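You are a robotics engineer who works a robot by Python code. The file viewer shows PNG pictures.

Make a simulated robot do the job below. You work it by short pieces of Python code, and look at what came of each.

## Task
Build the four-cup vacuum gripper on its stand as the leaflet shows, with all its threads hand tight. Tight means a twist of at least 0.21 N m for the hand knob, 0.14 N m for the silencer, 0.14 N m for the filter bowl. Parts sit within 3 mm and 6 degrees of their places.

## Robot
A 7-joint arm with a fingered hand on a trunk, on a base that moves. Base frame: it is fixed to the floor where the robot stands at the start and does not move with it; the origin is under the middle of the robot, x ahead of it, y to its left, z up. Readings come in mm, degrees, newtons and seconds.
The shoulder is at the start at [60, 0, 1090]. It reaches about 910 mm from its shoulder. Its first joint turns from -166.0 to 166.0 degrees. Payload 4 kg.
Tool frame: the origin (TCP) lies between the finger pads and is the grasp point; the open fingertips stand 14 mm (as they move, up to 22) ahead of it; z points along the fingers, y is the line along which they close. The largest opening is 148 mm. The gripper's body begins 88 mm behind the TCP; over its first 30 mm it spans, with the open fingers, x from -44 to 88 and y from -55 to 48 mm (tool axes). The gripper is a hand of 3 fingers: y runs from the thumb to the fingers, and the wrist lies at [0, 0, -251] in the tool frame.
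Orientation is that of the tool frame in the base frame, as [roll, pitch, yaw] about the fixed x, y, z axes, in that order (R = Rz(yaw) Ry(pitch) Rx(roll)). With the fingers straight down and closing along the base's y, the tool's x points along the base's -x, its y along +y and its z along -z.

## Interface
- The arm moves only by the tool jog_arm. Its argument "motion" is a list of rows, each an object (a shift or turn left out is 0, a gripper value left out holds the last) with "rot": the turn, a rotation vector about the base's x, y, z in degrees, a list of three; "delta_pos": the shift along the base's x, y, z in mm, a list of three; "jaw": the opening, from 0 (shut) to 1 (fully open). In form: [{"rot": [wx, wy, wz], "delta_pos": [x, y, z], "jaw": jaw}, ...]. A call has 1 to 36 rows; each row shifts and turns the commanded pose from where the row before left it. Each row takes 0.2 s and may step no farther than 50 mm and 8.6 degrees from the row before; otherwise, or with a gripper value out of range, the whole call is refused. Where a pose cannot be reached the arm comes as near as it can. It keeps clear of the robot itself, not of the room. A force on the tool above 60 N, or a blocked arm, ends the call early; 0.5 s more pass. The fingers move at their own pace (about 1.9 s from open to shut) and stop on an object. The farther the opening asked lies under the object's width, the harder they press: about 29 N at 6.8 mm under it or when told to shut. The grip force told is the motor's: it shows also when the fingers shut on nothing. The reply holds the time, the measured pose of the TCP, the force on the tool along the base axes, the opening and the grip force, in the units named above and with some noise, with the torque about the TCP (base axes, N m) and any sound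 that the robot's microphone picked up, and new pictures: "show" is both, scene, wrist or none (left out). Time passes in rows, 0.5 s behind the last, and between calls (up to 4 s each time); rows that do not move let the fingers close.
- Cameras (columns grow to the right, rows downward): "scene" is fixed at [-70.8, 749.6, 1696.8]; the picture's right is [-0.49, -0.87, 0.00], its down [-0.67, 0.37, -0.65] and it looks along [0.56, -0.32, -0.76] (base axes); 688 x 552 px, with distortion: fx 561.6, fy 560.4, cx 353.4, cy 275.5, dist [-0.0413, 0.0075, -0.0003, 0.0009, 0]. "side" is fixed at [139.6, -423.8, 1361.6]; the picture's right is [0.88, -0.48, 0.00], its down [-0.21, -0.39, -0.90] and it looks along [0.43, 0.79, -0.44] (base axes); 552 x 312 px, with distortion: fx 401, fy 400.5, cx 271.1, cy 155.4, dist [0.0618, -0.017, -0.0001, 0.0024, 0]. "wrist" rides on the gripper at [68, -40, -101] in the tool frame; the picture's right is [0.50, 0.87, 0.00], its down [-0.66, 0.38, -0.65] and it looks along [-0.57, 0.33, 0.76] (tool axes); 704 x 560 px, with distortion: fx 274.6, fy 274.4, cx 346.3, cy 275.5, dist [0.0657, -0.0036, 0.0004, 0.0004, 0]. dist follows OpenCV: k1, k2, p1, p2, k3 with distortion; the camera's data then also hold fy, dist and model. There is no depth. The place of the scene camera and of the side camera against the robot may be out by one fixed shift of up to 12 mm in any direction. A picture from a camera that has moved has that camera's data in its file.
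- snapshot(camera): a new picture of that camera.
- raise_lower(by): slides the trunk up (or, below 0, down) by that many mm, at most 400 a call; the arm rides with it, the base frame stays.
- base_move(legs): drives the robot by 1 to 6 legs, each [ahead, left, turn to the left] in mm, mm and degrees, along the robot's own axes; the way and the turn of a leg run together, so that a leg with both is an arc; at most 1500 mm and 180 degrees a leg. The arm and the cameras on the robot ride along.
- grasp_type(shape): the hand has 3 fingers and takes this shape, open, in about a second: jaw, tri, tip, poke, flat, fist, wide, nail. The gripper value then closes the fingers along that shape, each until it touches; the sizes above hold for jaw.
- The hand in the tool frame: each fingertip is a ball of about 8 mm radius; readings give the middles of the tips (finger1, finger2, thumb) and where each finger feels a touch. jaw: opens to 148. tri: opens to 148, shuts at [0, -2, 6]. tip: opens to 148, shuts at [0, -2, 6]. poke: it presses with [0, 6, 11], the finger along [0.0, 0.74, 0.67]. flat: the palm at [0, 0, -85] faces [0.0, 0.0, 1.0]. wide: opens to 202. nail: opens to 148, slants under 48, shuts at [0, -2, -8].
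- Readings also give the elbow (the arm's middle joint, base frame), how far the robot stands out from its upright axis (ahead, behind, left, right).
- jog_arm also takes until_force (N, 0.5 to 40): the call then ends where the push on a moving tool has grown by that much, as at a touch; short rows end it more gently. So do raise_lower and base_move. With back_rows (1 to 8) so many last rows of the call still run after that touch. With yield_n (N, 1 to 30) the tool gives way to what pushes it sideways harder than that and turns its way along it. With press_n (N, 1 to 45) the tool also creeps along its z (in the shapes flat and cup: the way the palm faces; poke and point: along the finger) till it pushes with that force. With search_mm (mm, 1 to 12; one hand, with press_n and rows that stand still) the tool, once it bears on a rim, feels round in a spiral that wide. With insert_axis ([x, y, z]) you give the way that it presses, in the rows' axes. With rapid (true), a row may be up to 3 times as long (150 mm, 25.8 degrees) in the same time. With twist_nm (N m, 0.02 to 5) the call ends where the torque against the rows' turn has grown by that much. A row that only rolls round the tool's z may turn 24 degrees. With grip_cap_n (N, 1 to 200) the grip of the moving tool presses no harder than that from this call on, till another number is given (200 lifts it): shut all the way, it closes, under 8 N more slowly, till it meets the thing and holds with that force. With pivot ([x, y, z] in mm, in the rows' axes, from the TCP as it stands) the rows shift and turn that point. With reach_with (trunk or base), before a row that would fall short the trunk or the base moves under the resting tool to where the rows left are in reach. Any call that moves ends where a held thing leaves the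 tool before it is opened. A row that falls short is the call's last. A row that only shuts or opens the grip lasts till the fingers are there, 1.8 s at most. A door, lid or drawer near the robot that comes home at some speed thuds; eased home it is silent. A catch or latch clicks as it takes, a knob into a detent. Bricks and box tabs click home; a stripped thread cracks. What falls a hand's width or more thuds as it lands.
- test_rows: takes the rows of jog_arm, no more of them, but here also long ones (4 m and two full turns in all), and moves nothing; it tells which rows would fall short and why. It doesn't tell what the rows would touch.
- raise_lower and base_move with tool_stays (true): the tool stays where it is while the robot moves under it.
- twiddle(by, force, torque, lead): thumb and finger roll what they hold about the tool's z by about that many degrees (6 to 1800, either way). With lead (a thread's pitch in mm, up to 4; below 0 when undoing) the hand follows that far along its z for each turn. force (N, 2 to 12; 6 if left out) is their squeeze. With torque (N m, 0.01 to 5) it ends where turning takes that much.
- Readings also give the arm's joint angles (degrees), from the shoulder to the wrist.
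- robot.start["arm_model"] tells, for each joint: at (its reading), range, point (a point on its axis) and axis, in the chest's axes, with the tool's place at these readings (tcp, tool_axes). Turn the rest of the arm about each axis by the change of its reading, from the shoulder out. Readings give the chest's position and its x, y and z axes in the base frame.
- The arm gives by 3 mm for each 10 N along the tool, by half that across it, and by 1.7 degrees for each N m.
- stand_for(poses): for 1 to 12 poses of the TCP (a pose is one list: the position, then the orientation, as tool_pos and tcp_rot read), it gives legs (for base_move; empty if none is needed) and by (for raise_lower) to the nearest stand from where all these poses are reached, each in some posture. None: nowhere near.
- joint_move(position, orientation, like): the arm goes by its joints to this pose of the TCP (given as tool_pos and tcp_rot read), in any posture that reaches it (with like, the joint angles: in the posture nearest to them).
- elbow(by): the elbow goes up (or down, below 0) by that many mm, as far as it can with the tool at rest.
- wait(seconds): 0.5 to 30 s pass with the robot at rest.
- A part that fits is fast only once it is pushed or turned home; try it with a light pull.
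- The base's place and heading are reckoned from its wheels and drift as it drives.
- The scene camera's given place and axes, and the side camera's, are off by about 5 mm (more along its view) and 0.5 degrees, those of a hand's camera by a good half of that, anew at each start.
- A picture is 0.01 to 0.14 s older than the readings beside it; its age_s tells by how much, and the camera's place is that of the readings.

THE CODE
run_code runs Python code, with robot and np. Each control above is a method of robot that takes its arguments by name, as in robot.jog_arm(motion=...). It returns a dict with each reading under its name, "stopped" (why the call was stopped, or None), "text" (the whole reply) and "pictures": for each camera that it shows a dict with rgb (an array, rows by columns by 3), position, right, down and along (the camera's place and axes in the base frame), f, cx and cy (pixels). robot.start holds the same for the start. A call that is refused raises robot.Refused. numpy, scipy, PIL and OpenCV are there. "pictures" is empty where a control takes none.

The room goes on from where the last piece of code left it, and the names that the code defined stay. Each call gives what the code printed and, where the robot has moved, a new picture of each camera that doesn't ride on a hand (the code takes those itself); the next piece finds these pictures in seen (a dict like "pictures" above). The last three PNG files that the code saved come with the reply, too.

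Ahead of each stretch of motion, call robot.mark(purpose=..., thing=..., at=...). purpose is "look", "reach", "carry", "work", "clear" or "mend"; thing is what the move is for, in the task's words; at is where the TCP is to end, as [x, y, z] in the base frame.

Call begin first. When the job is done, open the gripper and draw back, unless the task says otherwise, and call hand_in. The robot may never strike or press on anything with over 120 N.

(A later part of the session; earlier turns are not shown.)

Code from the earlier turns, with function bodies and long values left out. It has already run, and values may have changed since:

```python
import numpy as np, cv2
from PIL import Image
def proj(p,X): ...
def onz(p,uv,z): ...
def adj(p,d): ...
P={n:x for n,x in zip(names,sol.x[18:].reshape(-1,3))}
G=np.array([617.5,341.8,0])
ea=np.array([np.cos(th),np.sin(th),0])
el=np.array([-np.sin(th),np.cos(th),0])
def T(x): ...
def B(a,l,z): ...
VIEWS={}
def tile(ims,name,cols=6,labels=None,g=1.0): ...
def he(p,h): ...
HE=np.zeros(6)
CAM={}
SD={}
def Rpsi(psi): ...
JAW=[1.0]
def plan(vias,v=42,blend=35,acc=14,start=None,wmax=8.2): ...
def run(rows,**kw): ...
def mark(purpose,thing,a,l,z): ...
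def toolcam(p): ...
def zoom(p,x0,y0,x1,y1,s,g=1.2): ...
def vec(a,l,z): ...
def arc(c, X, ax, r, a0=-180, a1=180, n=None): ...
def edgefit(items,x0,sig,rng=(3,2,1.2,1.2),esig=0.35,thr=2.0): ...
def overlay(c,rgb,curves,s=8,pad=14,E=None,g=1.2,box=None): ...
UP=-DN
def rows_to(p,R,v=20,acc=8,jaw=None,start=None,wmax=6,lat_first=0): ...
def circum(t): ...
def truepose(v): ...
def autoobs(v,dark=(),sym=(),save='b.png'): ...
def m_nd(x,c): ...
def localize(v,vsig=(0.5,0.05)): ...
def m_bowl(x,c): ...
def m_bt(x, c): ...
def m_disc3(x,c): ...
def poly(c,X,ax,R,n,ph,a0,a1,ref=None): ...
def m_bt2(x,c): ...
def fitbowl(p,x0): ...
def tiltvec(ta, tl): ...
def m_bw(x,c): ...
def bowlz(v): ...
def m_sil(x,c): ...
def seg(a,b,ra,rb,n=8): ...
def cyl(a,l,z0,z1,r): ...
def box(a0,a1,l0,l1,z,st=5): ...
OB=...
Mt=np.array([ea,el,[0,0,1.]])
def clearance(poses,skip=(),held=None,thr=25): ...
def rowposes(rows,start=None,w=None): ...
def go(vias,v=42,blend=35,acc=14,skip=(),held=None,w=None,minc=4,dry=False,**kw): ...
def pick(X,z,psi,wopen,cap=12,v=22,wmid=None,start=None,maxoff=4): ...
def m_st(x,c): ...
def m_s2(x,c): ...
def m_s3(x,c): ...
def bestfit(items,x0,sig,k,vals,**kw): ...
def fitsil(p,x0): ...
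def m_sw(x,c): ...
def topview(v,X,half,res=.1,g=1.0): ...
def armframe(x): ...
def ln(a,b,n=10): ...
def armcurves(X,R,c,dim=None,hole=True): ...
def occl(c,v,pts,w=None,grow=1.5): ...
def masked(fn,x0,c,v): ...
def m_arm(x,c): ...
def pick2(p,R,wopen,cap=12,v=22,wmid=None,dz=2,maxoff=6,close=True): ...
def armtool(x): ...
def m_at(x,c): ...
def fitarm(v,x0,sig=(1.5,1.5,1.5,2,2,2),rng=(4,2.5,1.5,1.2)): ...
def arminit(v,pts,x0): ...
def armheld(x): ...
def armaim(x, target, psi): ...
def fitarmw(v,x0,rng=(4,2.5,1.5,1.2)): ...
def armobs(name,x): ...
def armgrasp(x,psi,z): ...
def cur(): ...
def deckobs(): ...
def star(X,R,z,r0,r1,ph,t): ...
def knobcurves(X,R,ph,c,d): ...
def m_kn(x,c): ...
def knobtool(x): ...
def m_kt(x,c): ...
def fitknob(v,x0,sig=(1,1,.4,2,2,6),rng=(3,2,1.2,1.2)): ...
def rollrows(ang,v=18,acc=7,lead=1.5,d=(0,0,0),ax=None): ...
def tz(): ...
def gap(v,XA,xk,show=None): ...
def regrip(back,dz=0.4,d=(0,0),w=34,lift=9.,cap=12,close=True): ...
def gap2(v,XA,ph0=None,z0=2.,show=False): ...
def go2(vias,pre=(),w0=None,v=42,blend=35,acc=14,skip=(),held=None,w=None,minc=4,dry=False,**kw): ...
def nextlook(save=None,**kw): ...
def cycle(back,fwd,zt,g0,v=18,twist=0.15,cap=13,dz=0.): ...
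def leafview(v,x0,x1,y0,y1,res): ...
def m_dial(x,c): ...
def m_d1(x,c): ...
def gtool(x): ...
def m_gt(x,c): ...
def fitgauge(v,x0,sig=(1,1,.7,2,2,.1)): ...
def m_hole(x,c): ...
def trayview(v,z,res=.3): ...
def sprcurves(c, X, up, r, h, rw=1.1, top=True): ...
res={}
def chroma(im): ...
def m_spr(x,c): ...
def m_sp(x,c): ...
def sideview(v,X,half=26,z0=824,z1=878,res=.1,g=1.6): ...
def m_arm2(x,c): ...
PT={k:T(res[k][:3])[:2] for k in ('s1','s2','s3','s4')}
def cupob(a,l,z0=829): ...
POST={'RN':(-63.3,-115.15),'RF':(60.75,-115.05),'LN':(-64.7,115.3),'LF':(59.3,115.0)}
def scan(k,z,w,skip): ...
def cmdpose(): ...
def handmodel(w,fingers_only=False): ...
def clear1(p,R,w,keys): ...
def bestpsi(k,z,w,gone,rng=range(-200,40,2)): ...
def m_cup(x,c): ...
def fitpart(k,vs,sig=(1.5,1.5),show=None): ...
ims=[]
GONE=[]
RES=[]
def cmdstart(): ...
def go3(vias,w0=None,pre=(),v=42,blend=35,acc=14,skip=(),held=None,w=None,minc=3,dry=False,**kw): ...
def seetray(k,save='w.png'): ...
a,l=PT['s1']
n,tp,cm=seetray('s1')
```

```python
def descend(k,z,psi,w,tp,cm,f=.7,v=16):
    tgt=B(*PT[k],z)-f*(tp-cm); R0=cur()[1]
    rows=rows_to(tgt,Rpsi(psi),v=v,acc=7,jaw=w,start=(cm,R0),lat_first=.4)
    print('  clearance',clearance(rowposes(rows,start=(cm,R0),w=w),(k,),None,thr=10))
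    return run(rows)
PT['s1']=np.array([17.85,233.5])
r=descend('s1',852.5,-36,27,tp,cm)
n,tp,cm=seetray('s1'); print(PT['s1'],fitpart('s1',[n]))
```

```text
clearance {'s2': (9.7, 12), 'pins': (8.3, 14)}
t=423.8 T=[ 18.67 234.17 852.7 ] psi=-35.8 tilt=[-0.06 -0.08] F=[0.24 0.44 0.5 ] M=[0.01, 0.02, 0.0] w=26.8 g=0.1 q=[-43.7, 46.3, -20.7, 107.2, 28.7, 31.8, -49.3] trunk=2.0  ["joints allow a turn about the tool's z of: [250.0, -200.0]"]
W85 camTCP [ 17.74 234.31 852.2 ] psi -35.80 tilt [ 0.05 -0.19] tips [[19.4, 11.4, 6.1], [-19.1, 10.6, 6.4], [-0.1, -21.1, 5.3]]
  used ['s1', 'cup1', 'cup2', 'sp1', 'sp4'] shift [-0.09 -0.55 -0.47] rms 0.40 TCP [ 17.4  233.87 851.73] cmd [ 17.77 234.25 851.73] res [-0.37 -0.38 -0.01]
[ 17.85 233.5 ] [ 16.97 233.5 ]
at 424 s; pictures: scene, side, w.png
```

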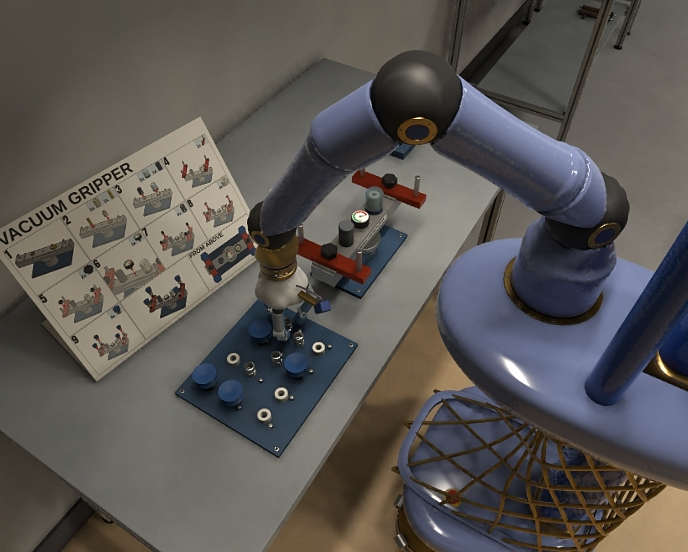

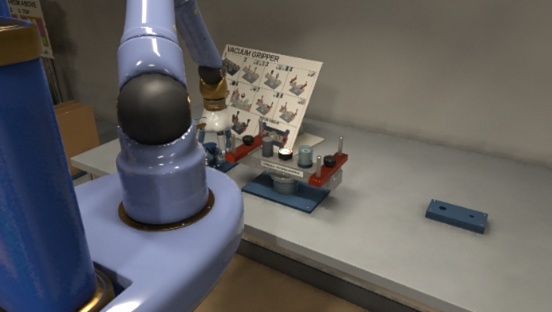

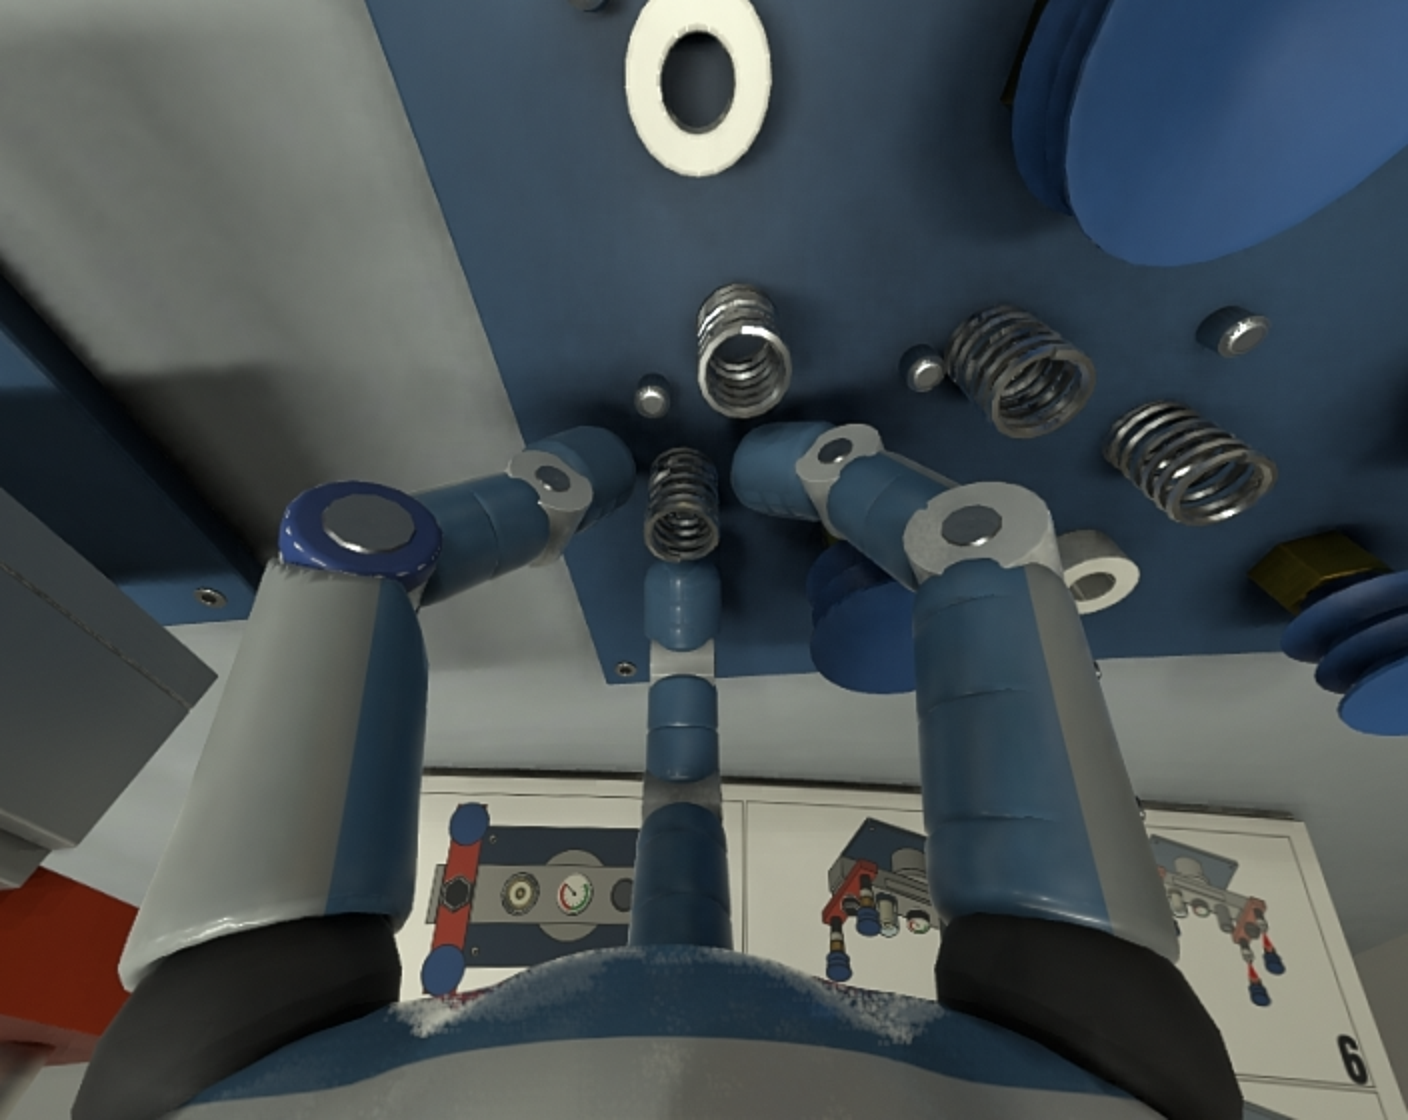

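```python
r=run([{'jaw':0.0},{},{}],grip_cap_n=8)
n=nextlook('w.png')
def m_st(x,c):
    X,up=gtool(x); return sprcurves(c,X,up,8.5,25.7)
def fitspring(v,x0,sig=(.7,.7,.7,2,2),pre=chroma,parts=(0,3)):
    p=VIEWS[v]; c=toolcam(p); f=lambda x,c:[m_st(x,c)[i] for i in parts]
    x=edgefit([(c,pre(p['rgb']),f)],x0,sig,rng=(2,1.5,1.2)); tp,R=truepose(v); X,up=gtool(x); upw=R@up
    print('spring in tool',x,'rms %.2f'%edgefit.rms,'tips',circum(p['tips']),'| bottom',T(tp+R@(X-up*26)),'up',np.degrees([upw@ea,upw@el]))
    return x,overlay(c,p['rgb'],m_st(x,c),10,pad=12,E=edgefit.M[0],g=1.4)
XS,im=fitspring(n,[0,0,-3.5,0,0]); Image.fromarray(im).save('a.png')
```

```text
t=425.0 T=[ 17.3  233.32 850.1 ] psi=-35.9 tilt=[ 0.02 -0.14] F=[ 0.11  0.62 -0.4 ] M=[0.0, 0.0, -0.02] w=13.1 g=8.1 q=[-43.6, 46.2, -20.7, 107.4, 28.8, 31.6, -49.3] trunk=2.0  ['mean force: [-0.26, -0.16, 0.14]', 'touch: [[8.8, 4.4, 6.1], [-6.8, 4.9, 5.8], [0.1, -7.9, 6.5]]', "joints allow a turn about the tool's z of: [250.0, -200.0]"]
W86 camTCP [ 16.62 233.77 851.02] psi -35.83 tilt [ 0.06 -0.24] tips [[13.3, 8.6, 6.2], [-12.0, 7.1, 5.8], [0.6, -13.0, 6.4]]
spring in tool [ 0.31  0.43 -3.76  1.42  3.61] rms 0.36 tips (array([1.04, 1.27, 6.13]), np.float64(14.281738529327352)) | bottom [ 14.95 234.65 828.84] up [ 3.69 -0.72]
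at 425 s; pictures: scene, side, w.png, a.png
```

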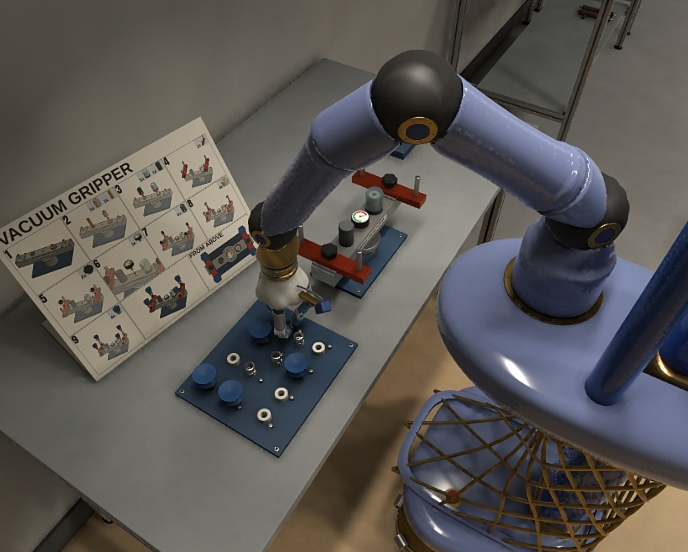

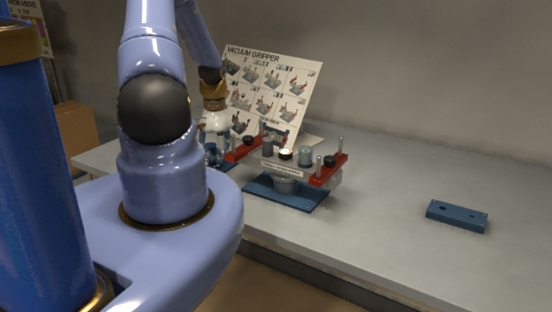

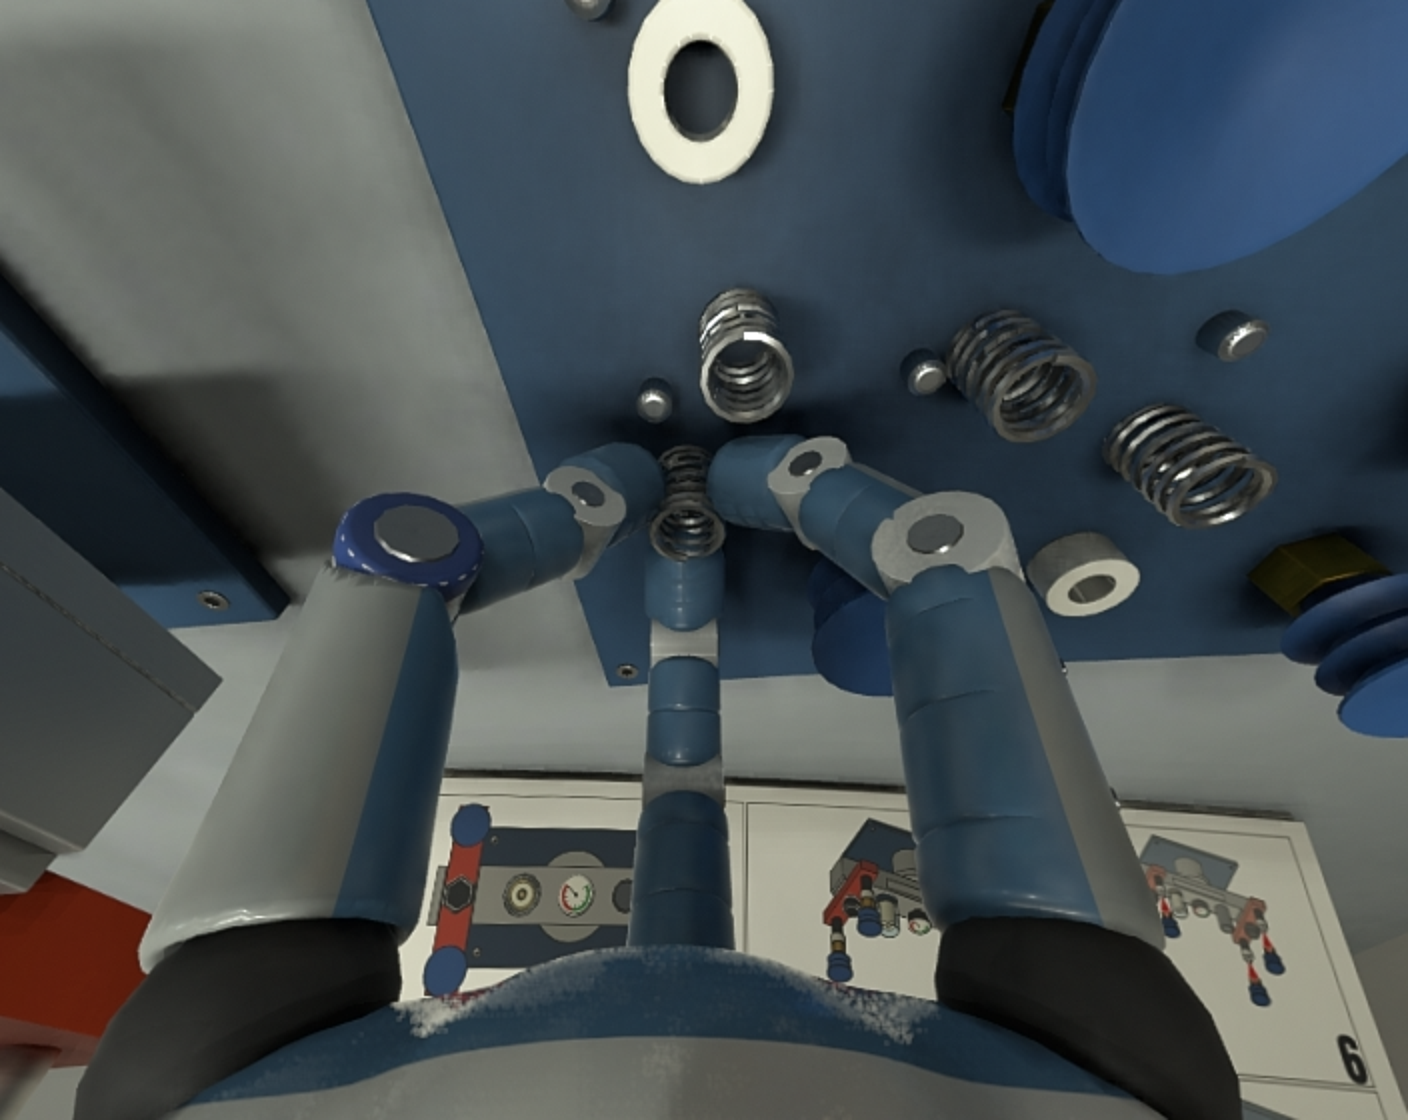

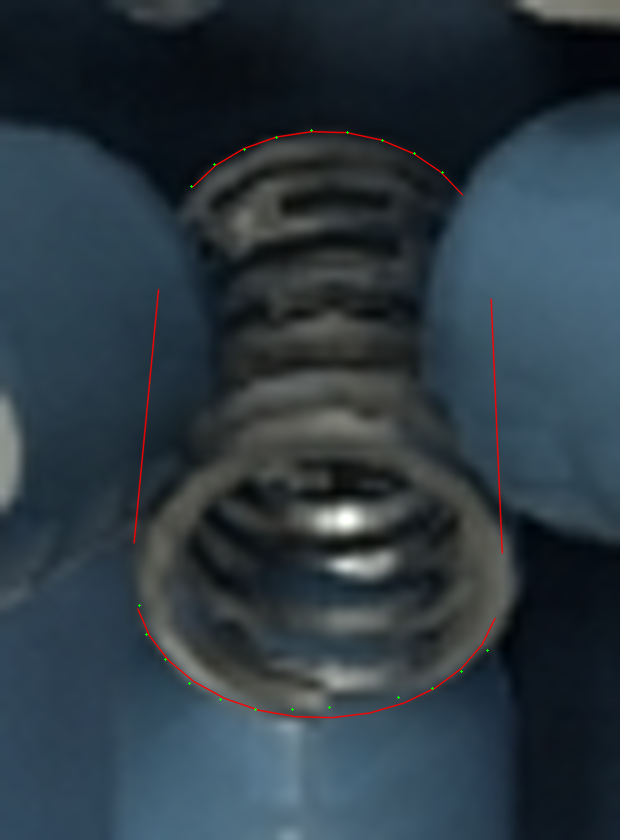

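```python
GONE.append('s1'); OB.pop('s1'); HS=np.array([[0,0,2,9.],[0,0,15,9.]])
def arms_ob():
    for nm,x in (('armR',res['R']),('armL',res['L'])): pass
for k,nm in (('RN','armRnear'),('RF','armRfar'),('LN','armLnear'),('LF','armLfar')): OB[nm]=cyl(*POST[k],929,979,5)
a,l=POST['RF']; mark('carry','spring',a,l,951); c0=T(cmdpose())
r=go3([(c0[0],c0[1],905,-36),(15,205,1025,-38),(a-2,l+25,1030,-44),(a,l,1013,-45)],held=HS,w=13,blend=[30,55,18],acc=12)
n=nextlook('w.png'); print('cmd',T(cmdpose()))
```

```text
15 rows; clearance {'cup1': (10.4, 1), 'armRfar': (10.0, 44), 's2': (10.4, 0), 'pins': (10.9, 0)}
t=428.4 T=[  62.89 -117.58 1013.  ] psi=-45.0 tilt=[-0.28  0.14] F=[ 0.23 -1.04  0.4 ] M=[0.0, 0.0, 0.0] w=13.7 g=8.1 q=[-9.8, 31.8, -37.5, 101.3, 23.2, 55.1, -81.4] trunk=2.0  ['touch: [[8.8, 3.3, 4.8], [-6.7, 4.9, 4.8], [1.0, -8.0, 5.8]]', "joints allow a turn about the tool's z of: [280.0, -160.0]"]
W87 camTCP [  60.72 -117.17 1012.23] psi -45.06 tilt [-0.28  0.29] tips [[13.1, 7.2, 5.1], [-13.2, 6.2, 4.9], [0.6, -13.0, 6.4]]
cmd [  60.44 -114.95 1013.  ]
at 428 s; pictures: scene, side, w.png
```

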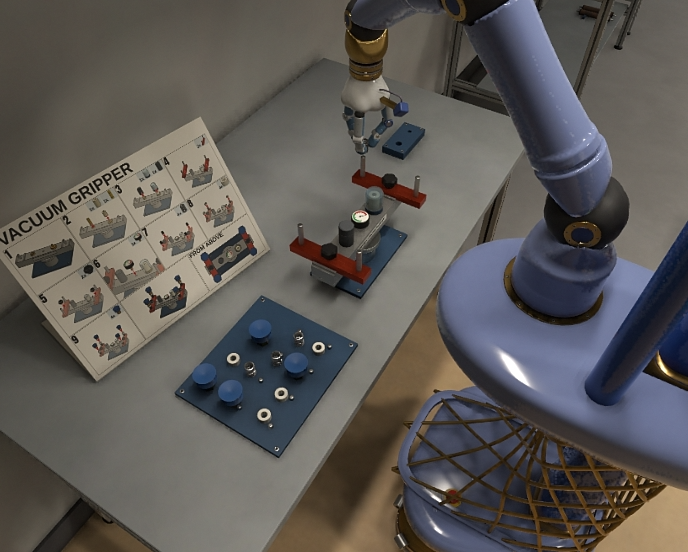

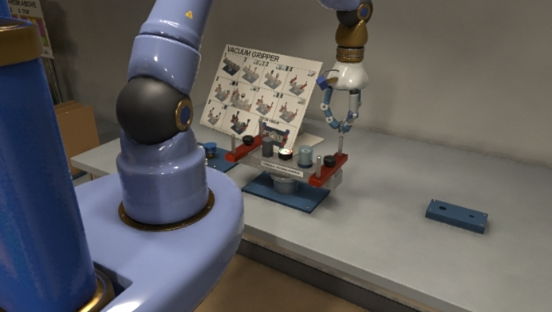

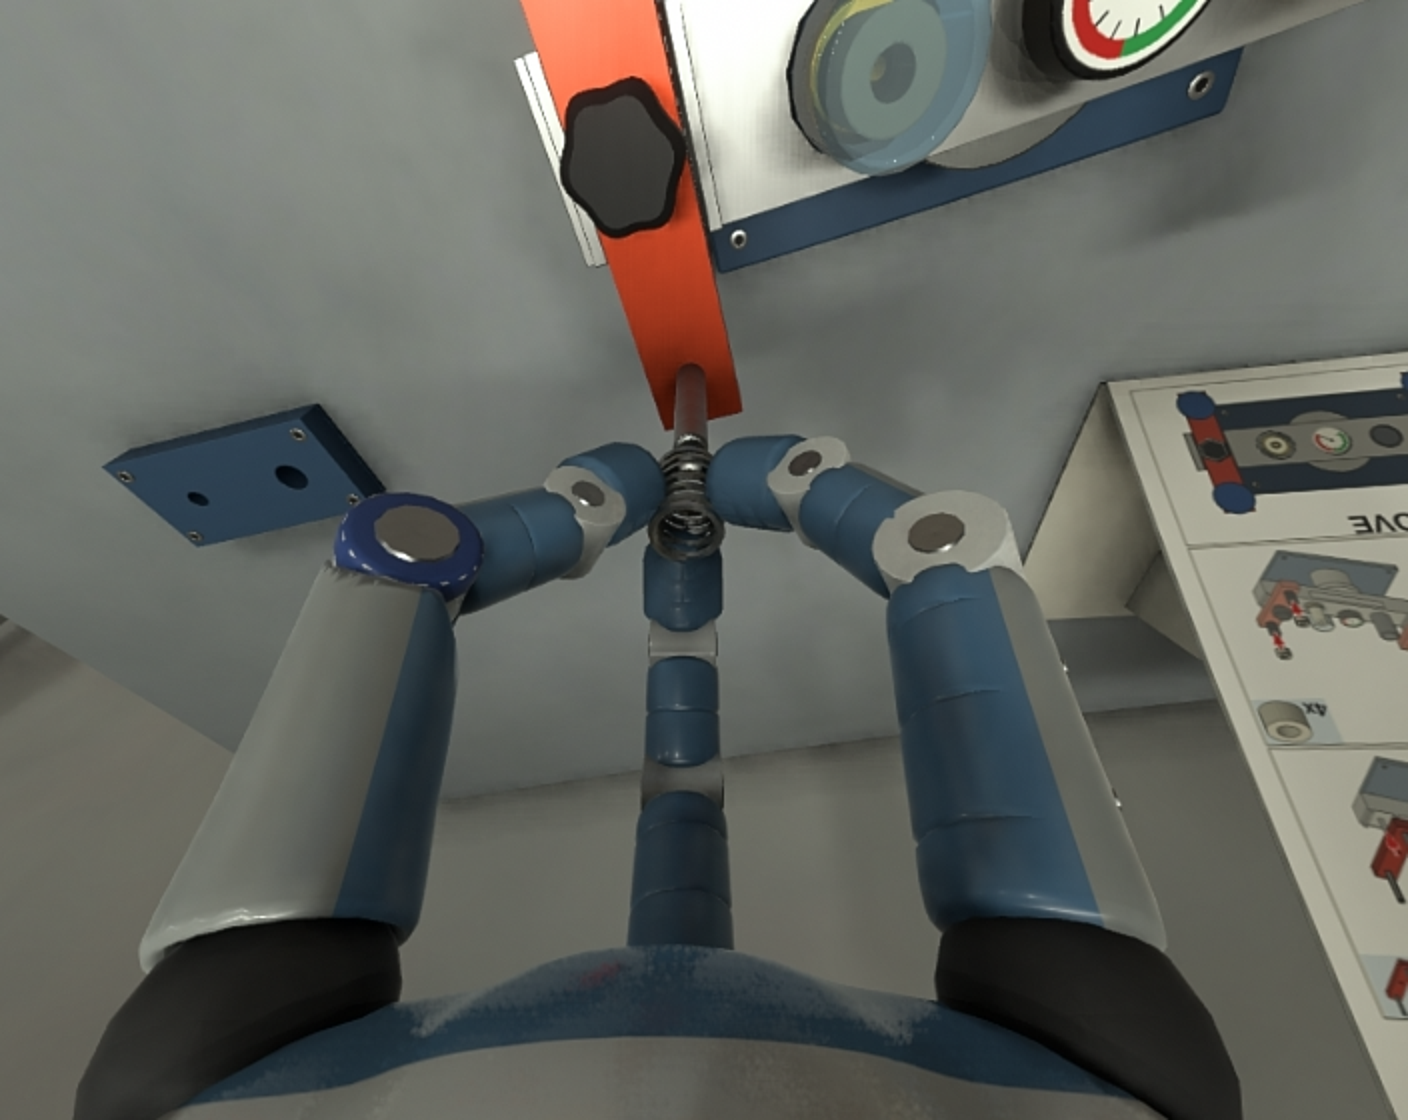

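```python
def seerig(n,s,show=None,posts=True):
    c0=he(VIEWS[n],HE); CAM[n]=c0; xa=res[s]; o,Ra=armframe(xa); C=c0['position']; base=[]
    cv_=[q for q in m_arm2(xa,c0)]
    if not posts: cv_=[q for q in cv_ if q[:,2].max()<930]
    else:
        for sg in (-1,1): cv_.append(arc(c0,o+Ra@np.array([sg*62.01,0,0.2]),UP,5.0,-70,70,7))
    for k in ('ps1','ps2','ps3','ps4','ts1','ts3'): cv_.append(arc(c0,P[k]-UP*.5,UP,3.7,0,330,12))
    def hid(pts):
        m=np.zeros(len(pts),bool)
        def cylhide(a,l,zs,r_):
            nonlocal m
            X=B(a,l,0)
            for z in zs:
                t=(z-C[2])/(pts[:,2]-C[2]); Y=C+(pts-C)*t[:,None]; m|=(t<.995)&(np.linalg.norm(Y[:,:2]-X[:2],axis=1)<r_)
        cylhide(-1.5,-115,(936,943,950),17.5); cylhide(-2,115,(936,943,950),17.5); cylhide(-2,-52.4,(915,930,945,960),20); cylhide(-1.6,54.6,(915,930,945,958),16)
        for k,(a,l) in POST.items():
            for (z0,z1,r_) in STACK[k]: cylhide(a,l,np.linspace(z0,z1,max(2,int((z1-z0)/3))),r_+1.5)
        low=pts[:,2]<900
        for z,ha,l0_,l1_,ac in ((912,26,-142,142,-2),(880,26,-142,142,-2),(928,82,-132,-98,-1),(913,82,-132,-98,-1),(928,82,98,132,-2.5),(913,82,98,132,-2.5)):
            t=(z-C[2])/(pts[:,2]-C[2]); Y=((C+(pts-C)*t[:,None])-G)@Mt.T; m|=low&(np.abs(Y[:,0]-ac)<ha)&(Y[:,1]>l0_)&(Y[:,1]<l1_)
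        tp,R=truepose(n); H=tp+HELD[0][:,:3]@R.T-C if HELD[0] is not None else np.zeros((0,3))
        if len(H):
            d=pts-C; d/=np.linalg.norm(d,axis=1)[:,None]; t=d@H.T; m|=(np.sqrt(np.maximum((H**2).sum(1)[None]-t*t,0))<HELD[0][:,3][None]+1).any(1)
        return m
    for q in cv_:
        if ((q-C)@c0['along']/np.linalg.norm(q-C,axis=1)).max()<.4: continue
        idx=np.where(~occl(c0,n,q)&~hid(q))[0]; base+=[q[g] for g in np.split(idx,np.where(np.diff(idx)>1)[0]+1) if len(g)>=3]
    f=lambda x,c:[b-x[:3] for b in base]
    x=edgefit([(c0,VIEWS[n]['rgb'],f)],[0,0,0],[1,1,.8],rng=(4,2.5,1.5,1.2)); CAM[n]=adj(c0,np.r_[x,0,0,0]); tp=truepose(n)[0]; cm=cmdpose()
    print('  shift',x,'sd',edgefit.sd,'rms %.2f'%edgefit.rms,'TCP',T(tp),'cmd',T(cm),'res',T(tp)-T(cm)); RES.append((n,T(tp),T(cm)))
    if show: Image.fromarray(overlay(c0,VIEWS[n]['rgb'],f(x,c0),3,pad=6,E=edgefit.M[0],g=1.)).save(show)
    return tp,cm
STACK={k:[] for k in POST}; HELD=[HS]
tp,cm=seerig(n,'R','b.png')
def m_st(x,c):
    X,up=gtool(x); return [arc(c,X-up*.6,up,8.35,75,285,20),arc(c,X-up*(25.7-.7),up,8.35,-50,50,10),arc(c,X-up*1.2,up,6.3,-60,60,10)]
XS,im=fitspring(n,[0.3,0.4,-3.8,0,0],pre=lambda im:im*1.5,parts=(0,1)); XS2,im2=fitspring(n,[0.3,0.4,-3.8,0,0],parts=(0,1)); tile([im,im2],'a.png',2); print(POST['RF'])
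```

```text
shift [-0.33  0.11  0.86] sd [0.07 0.05 0.16] rms 0.37 TCP [  60.49 -116.92 1013.09] cmd [  60.44 -114.95 1013.  ] res [ 0.05 -1.96  0.09]
spring in tool [ 1.58 -0.38 -4.85 -3.11  0.29] rms 0.59 tips (array([0.16, 1.24, 5.47]), np.float64(14.248237216892475)) | bottom [  59.91 -114.87  991.99] up [-1.72 -2.7 ]
spring in tool [ 0.39  0.24 -3.88  1.81  1.62] rms 0.22 tips (array([0.16, 1.24, 5.47]), np.float64(14.248237216892475)) | bottom [  59.18 -116.42  991.  ] up [ 2.7  -0.16]
(60.75, -115.05)
at 428 s; pictures: scene, side, b.png, a.png
```

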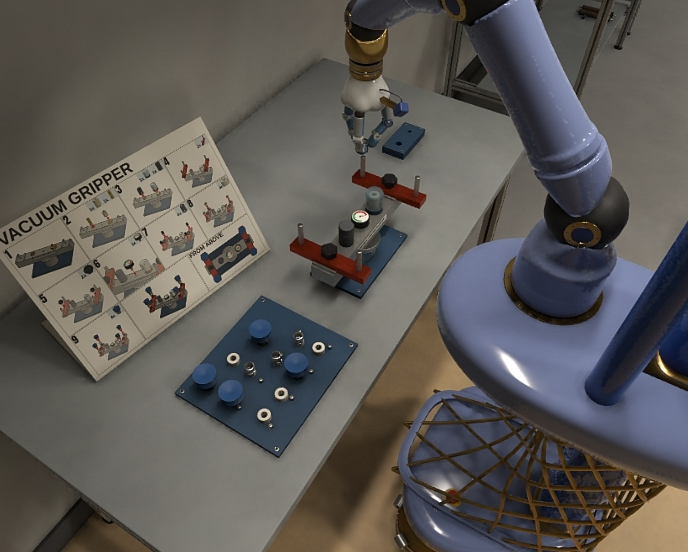

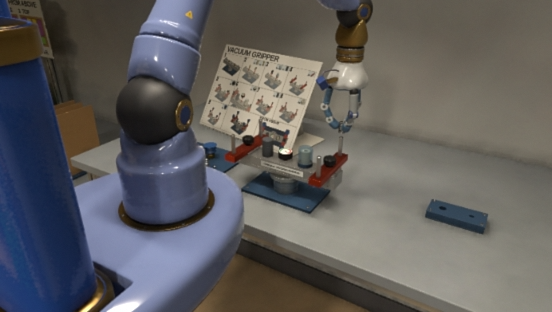

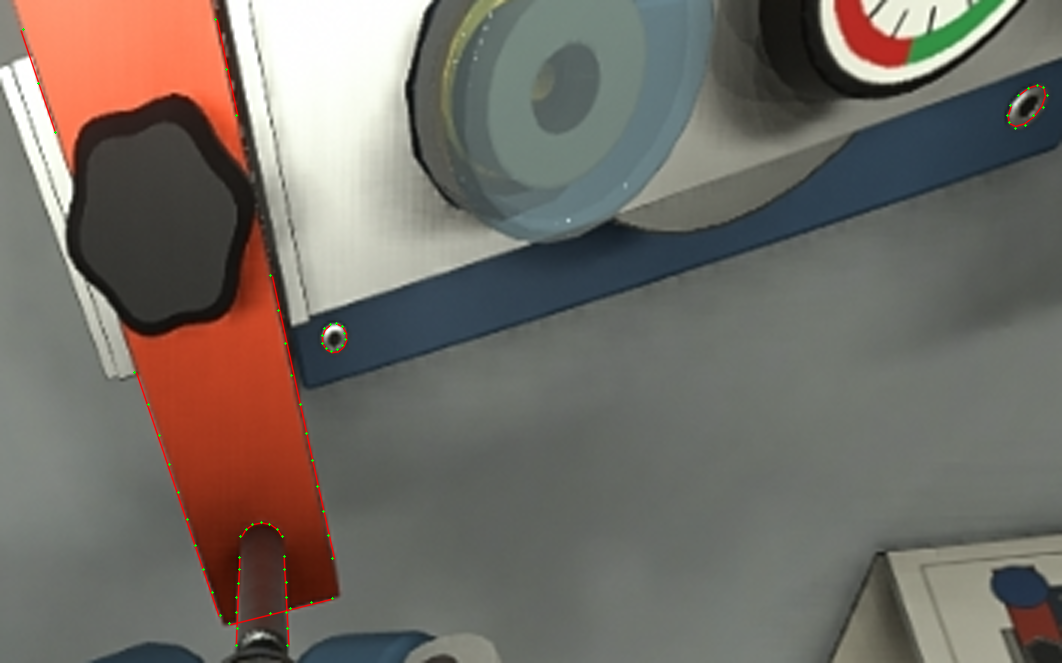

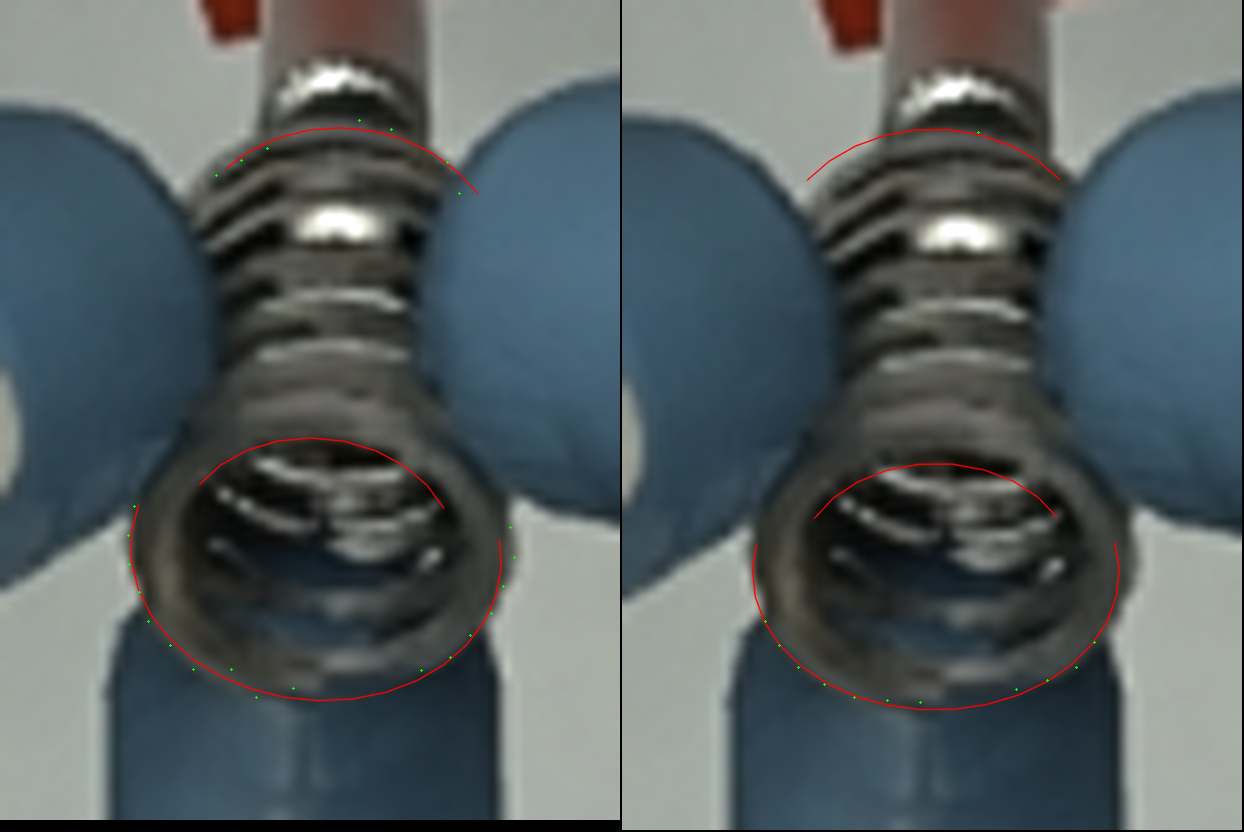

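```python
def nudge(tgt,tp,cm,f=.35,n=3):
    d=np.array(tgt)-f*(T(tp)-T(cm))-T(cm); w=np.array([.25,.45,.3] if n==3 else [.5,.5]); wl=[.6,.4,0] if n==3 else [.8,.2]
    return run([{'delta_pos':vec(d[0]*a,d[1]*a,d[2]*b)} for a,b in zip(wl,w)])
r=nudge([61.6,-116.2,1004.5],tp,cm)
n=nextlook('w.png'); tp,cm=seerig(n,'R')
Image.fromarray(zoom(VIEWS[n],310,195,380,290,10,1.4)).save('a.png')
```

```text
t=430.1 T=[  63.79 -116.14 1004.  ] psi=-45.0 tilt=[-0.21  0.07] F=[ 0.12 -0.41  0.4 ] M=[-0.03, 0.0, -0.03] w=13.5 g=7.3 q=[-9.5, 32.7, -36.9, 101.7, 23.7, 53.8, -81.5] trunk=2.0  ['touch: [[8.5, 4.4, 4.1], [-6.3, 5.4, 4.9], [0.8, -8.0, 5.6]]', "joints allow a turn about the tool's z of: [280.0, -160.0]"]
W88 camTCP [  62.32 -114.72 1004.85] psi -45.08 tilt [-0.14  0.17] tips [[13.6, 8.4, 5.2], [-13.2, 6.2, 4.9], [0.6, -13.0, 6.4]]
  shift [-0.35 -1.14 -0.59] sd [0.07 0.05 0.17] rms 0.43 TCP [  61.46 -115.56 1004.27] cmd [  61.39 -115.51 1004.57] res [ 0.07 -0.05 -0.3 ]
at 430 s; pictures: scene, side, w.png, a.png
```

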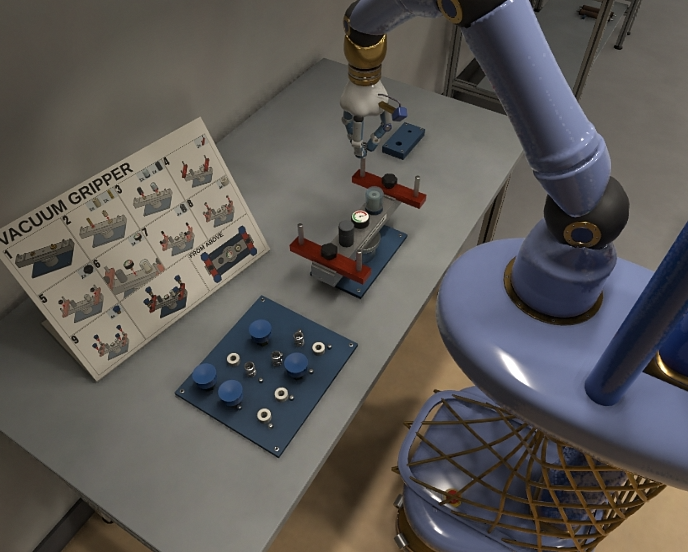

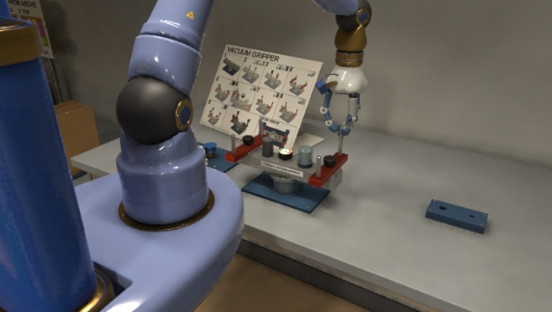

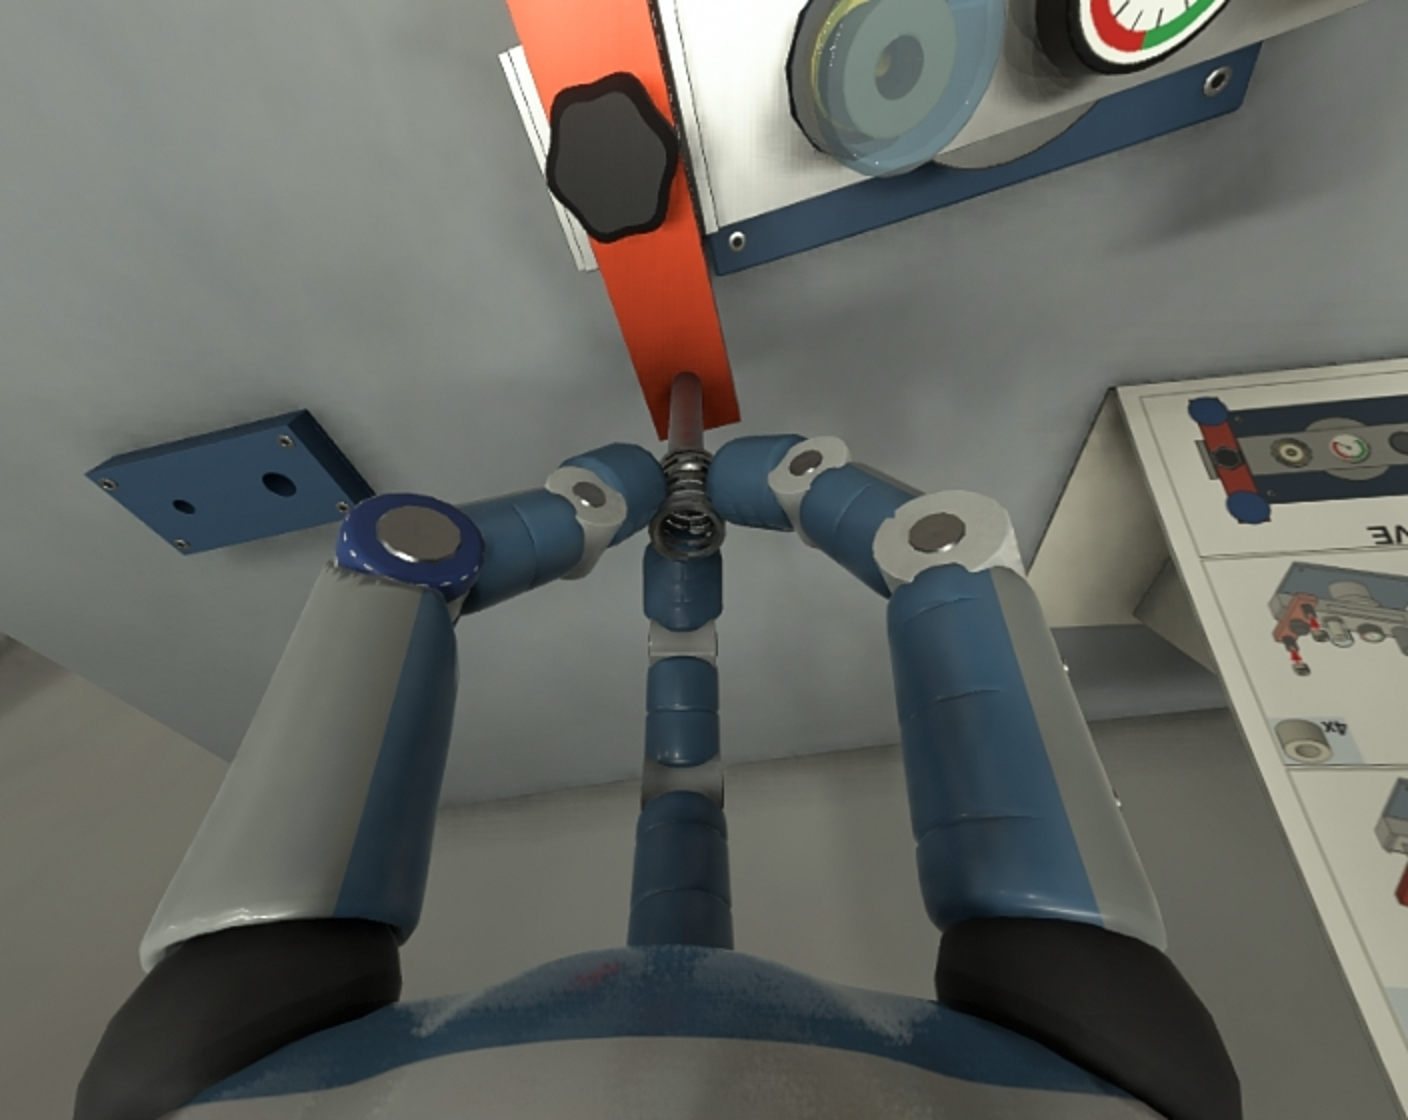

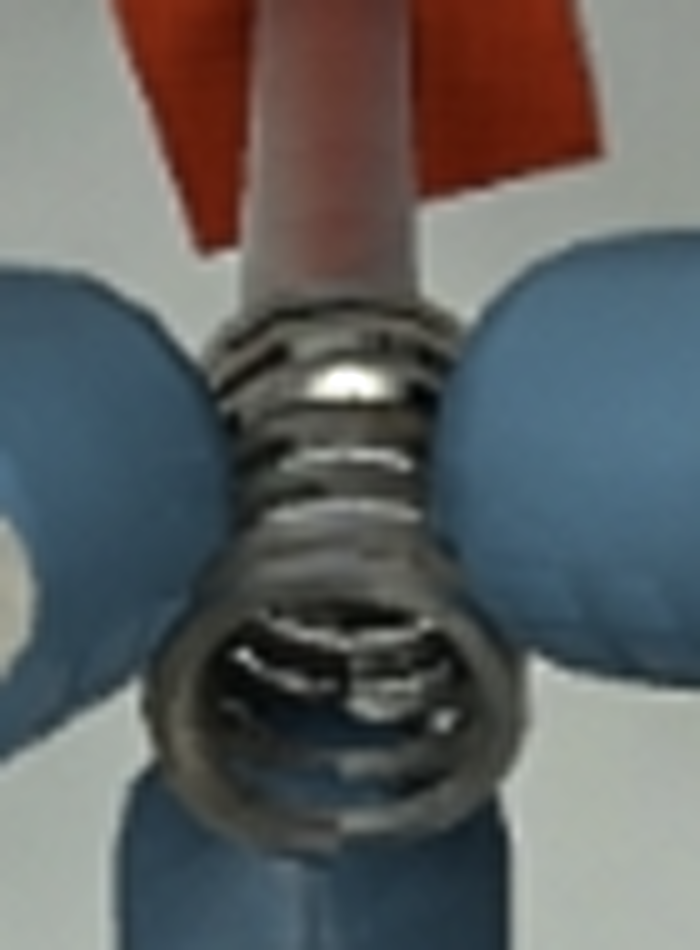

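```python
rows=[{'delta_pos':vec(0,-0.25,-2.5)},{'delta_pos':vec(0,0,-3)},{'delta_pos':vec(0,0,-4)},{'delta_pos':vec(-.3,0,-5)},{'delta_pos':vec(-.3,.2,-5)}]+[{'delta_pos':vec(0,0,-s)} for s in (5,5,5,5,5,4,3,2,1.5,1.5)]
r=run(rows,until_force=3)
n=nextlook('w.png'); tp,cm=seerig(n,'R')
Image.fromarray(zoom(VIEWS[n],310,205,380,320,9,1.4)).save('a.png')
```

```text
t=433.7 T=[  62.6  -117.08  949.3 ] psi=-45.0 tilt=[-0.21  0.07] F=[ 0.67 -1.28  0.2 ] M=[0.0, 0.04, -0.02] w=13.3 g=8.2 q=[-6.6, 37.5, -32.9, 104.2, 27.2, 46.6, -84.2] trunk=2.0 stopped in row 15: the force on the tool changed by as much as was asked; the commanded pose now lies on the row's line, as far along as the tool got ['touch: [[8.9, 5.0, 4.5], [-6.8, 7.2, 6.3], [1.1, -7.4, 4.9]]', "joints allow a turn about the tool's z of: [280.0, -160.0]", "stopped in row 15: the force on the tool changed by as much as was asked; the commanded pose now lies on the row's line, as far along as the tool got"]
W89 camTCP [  61.26 -116.69  950.59] psi -45.04 tilt [-0.19  0.15] tips [[12.4, 7.9, 4.8], [-11.6, 5.7, 5.5], [0.5, -12.6, 5.3]]
  shift [ 0.17  0.84 -1.62] sd [0.1  0.08 0.13] rms 0.51 TCP [  61.81 -116.04  948.97] cmd [  61.21 -115.6   949.93] res [ 0.6  -0.44 -0.96]
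at 434 s; pictures: scene, side, w.png, a.png
```

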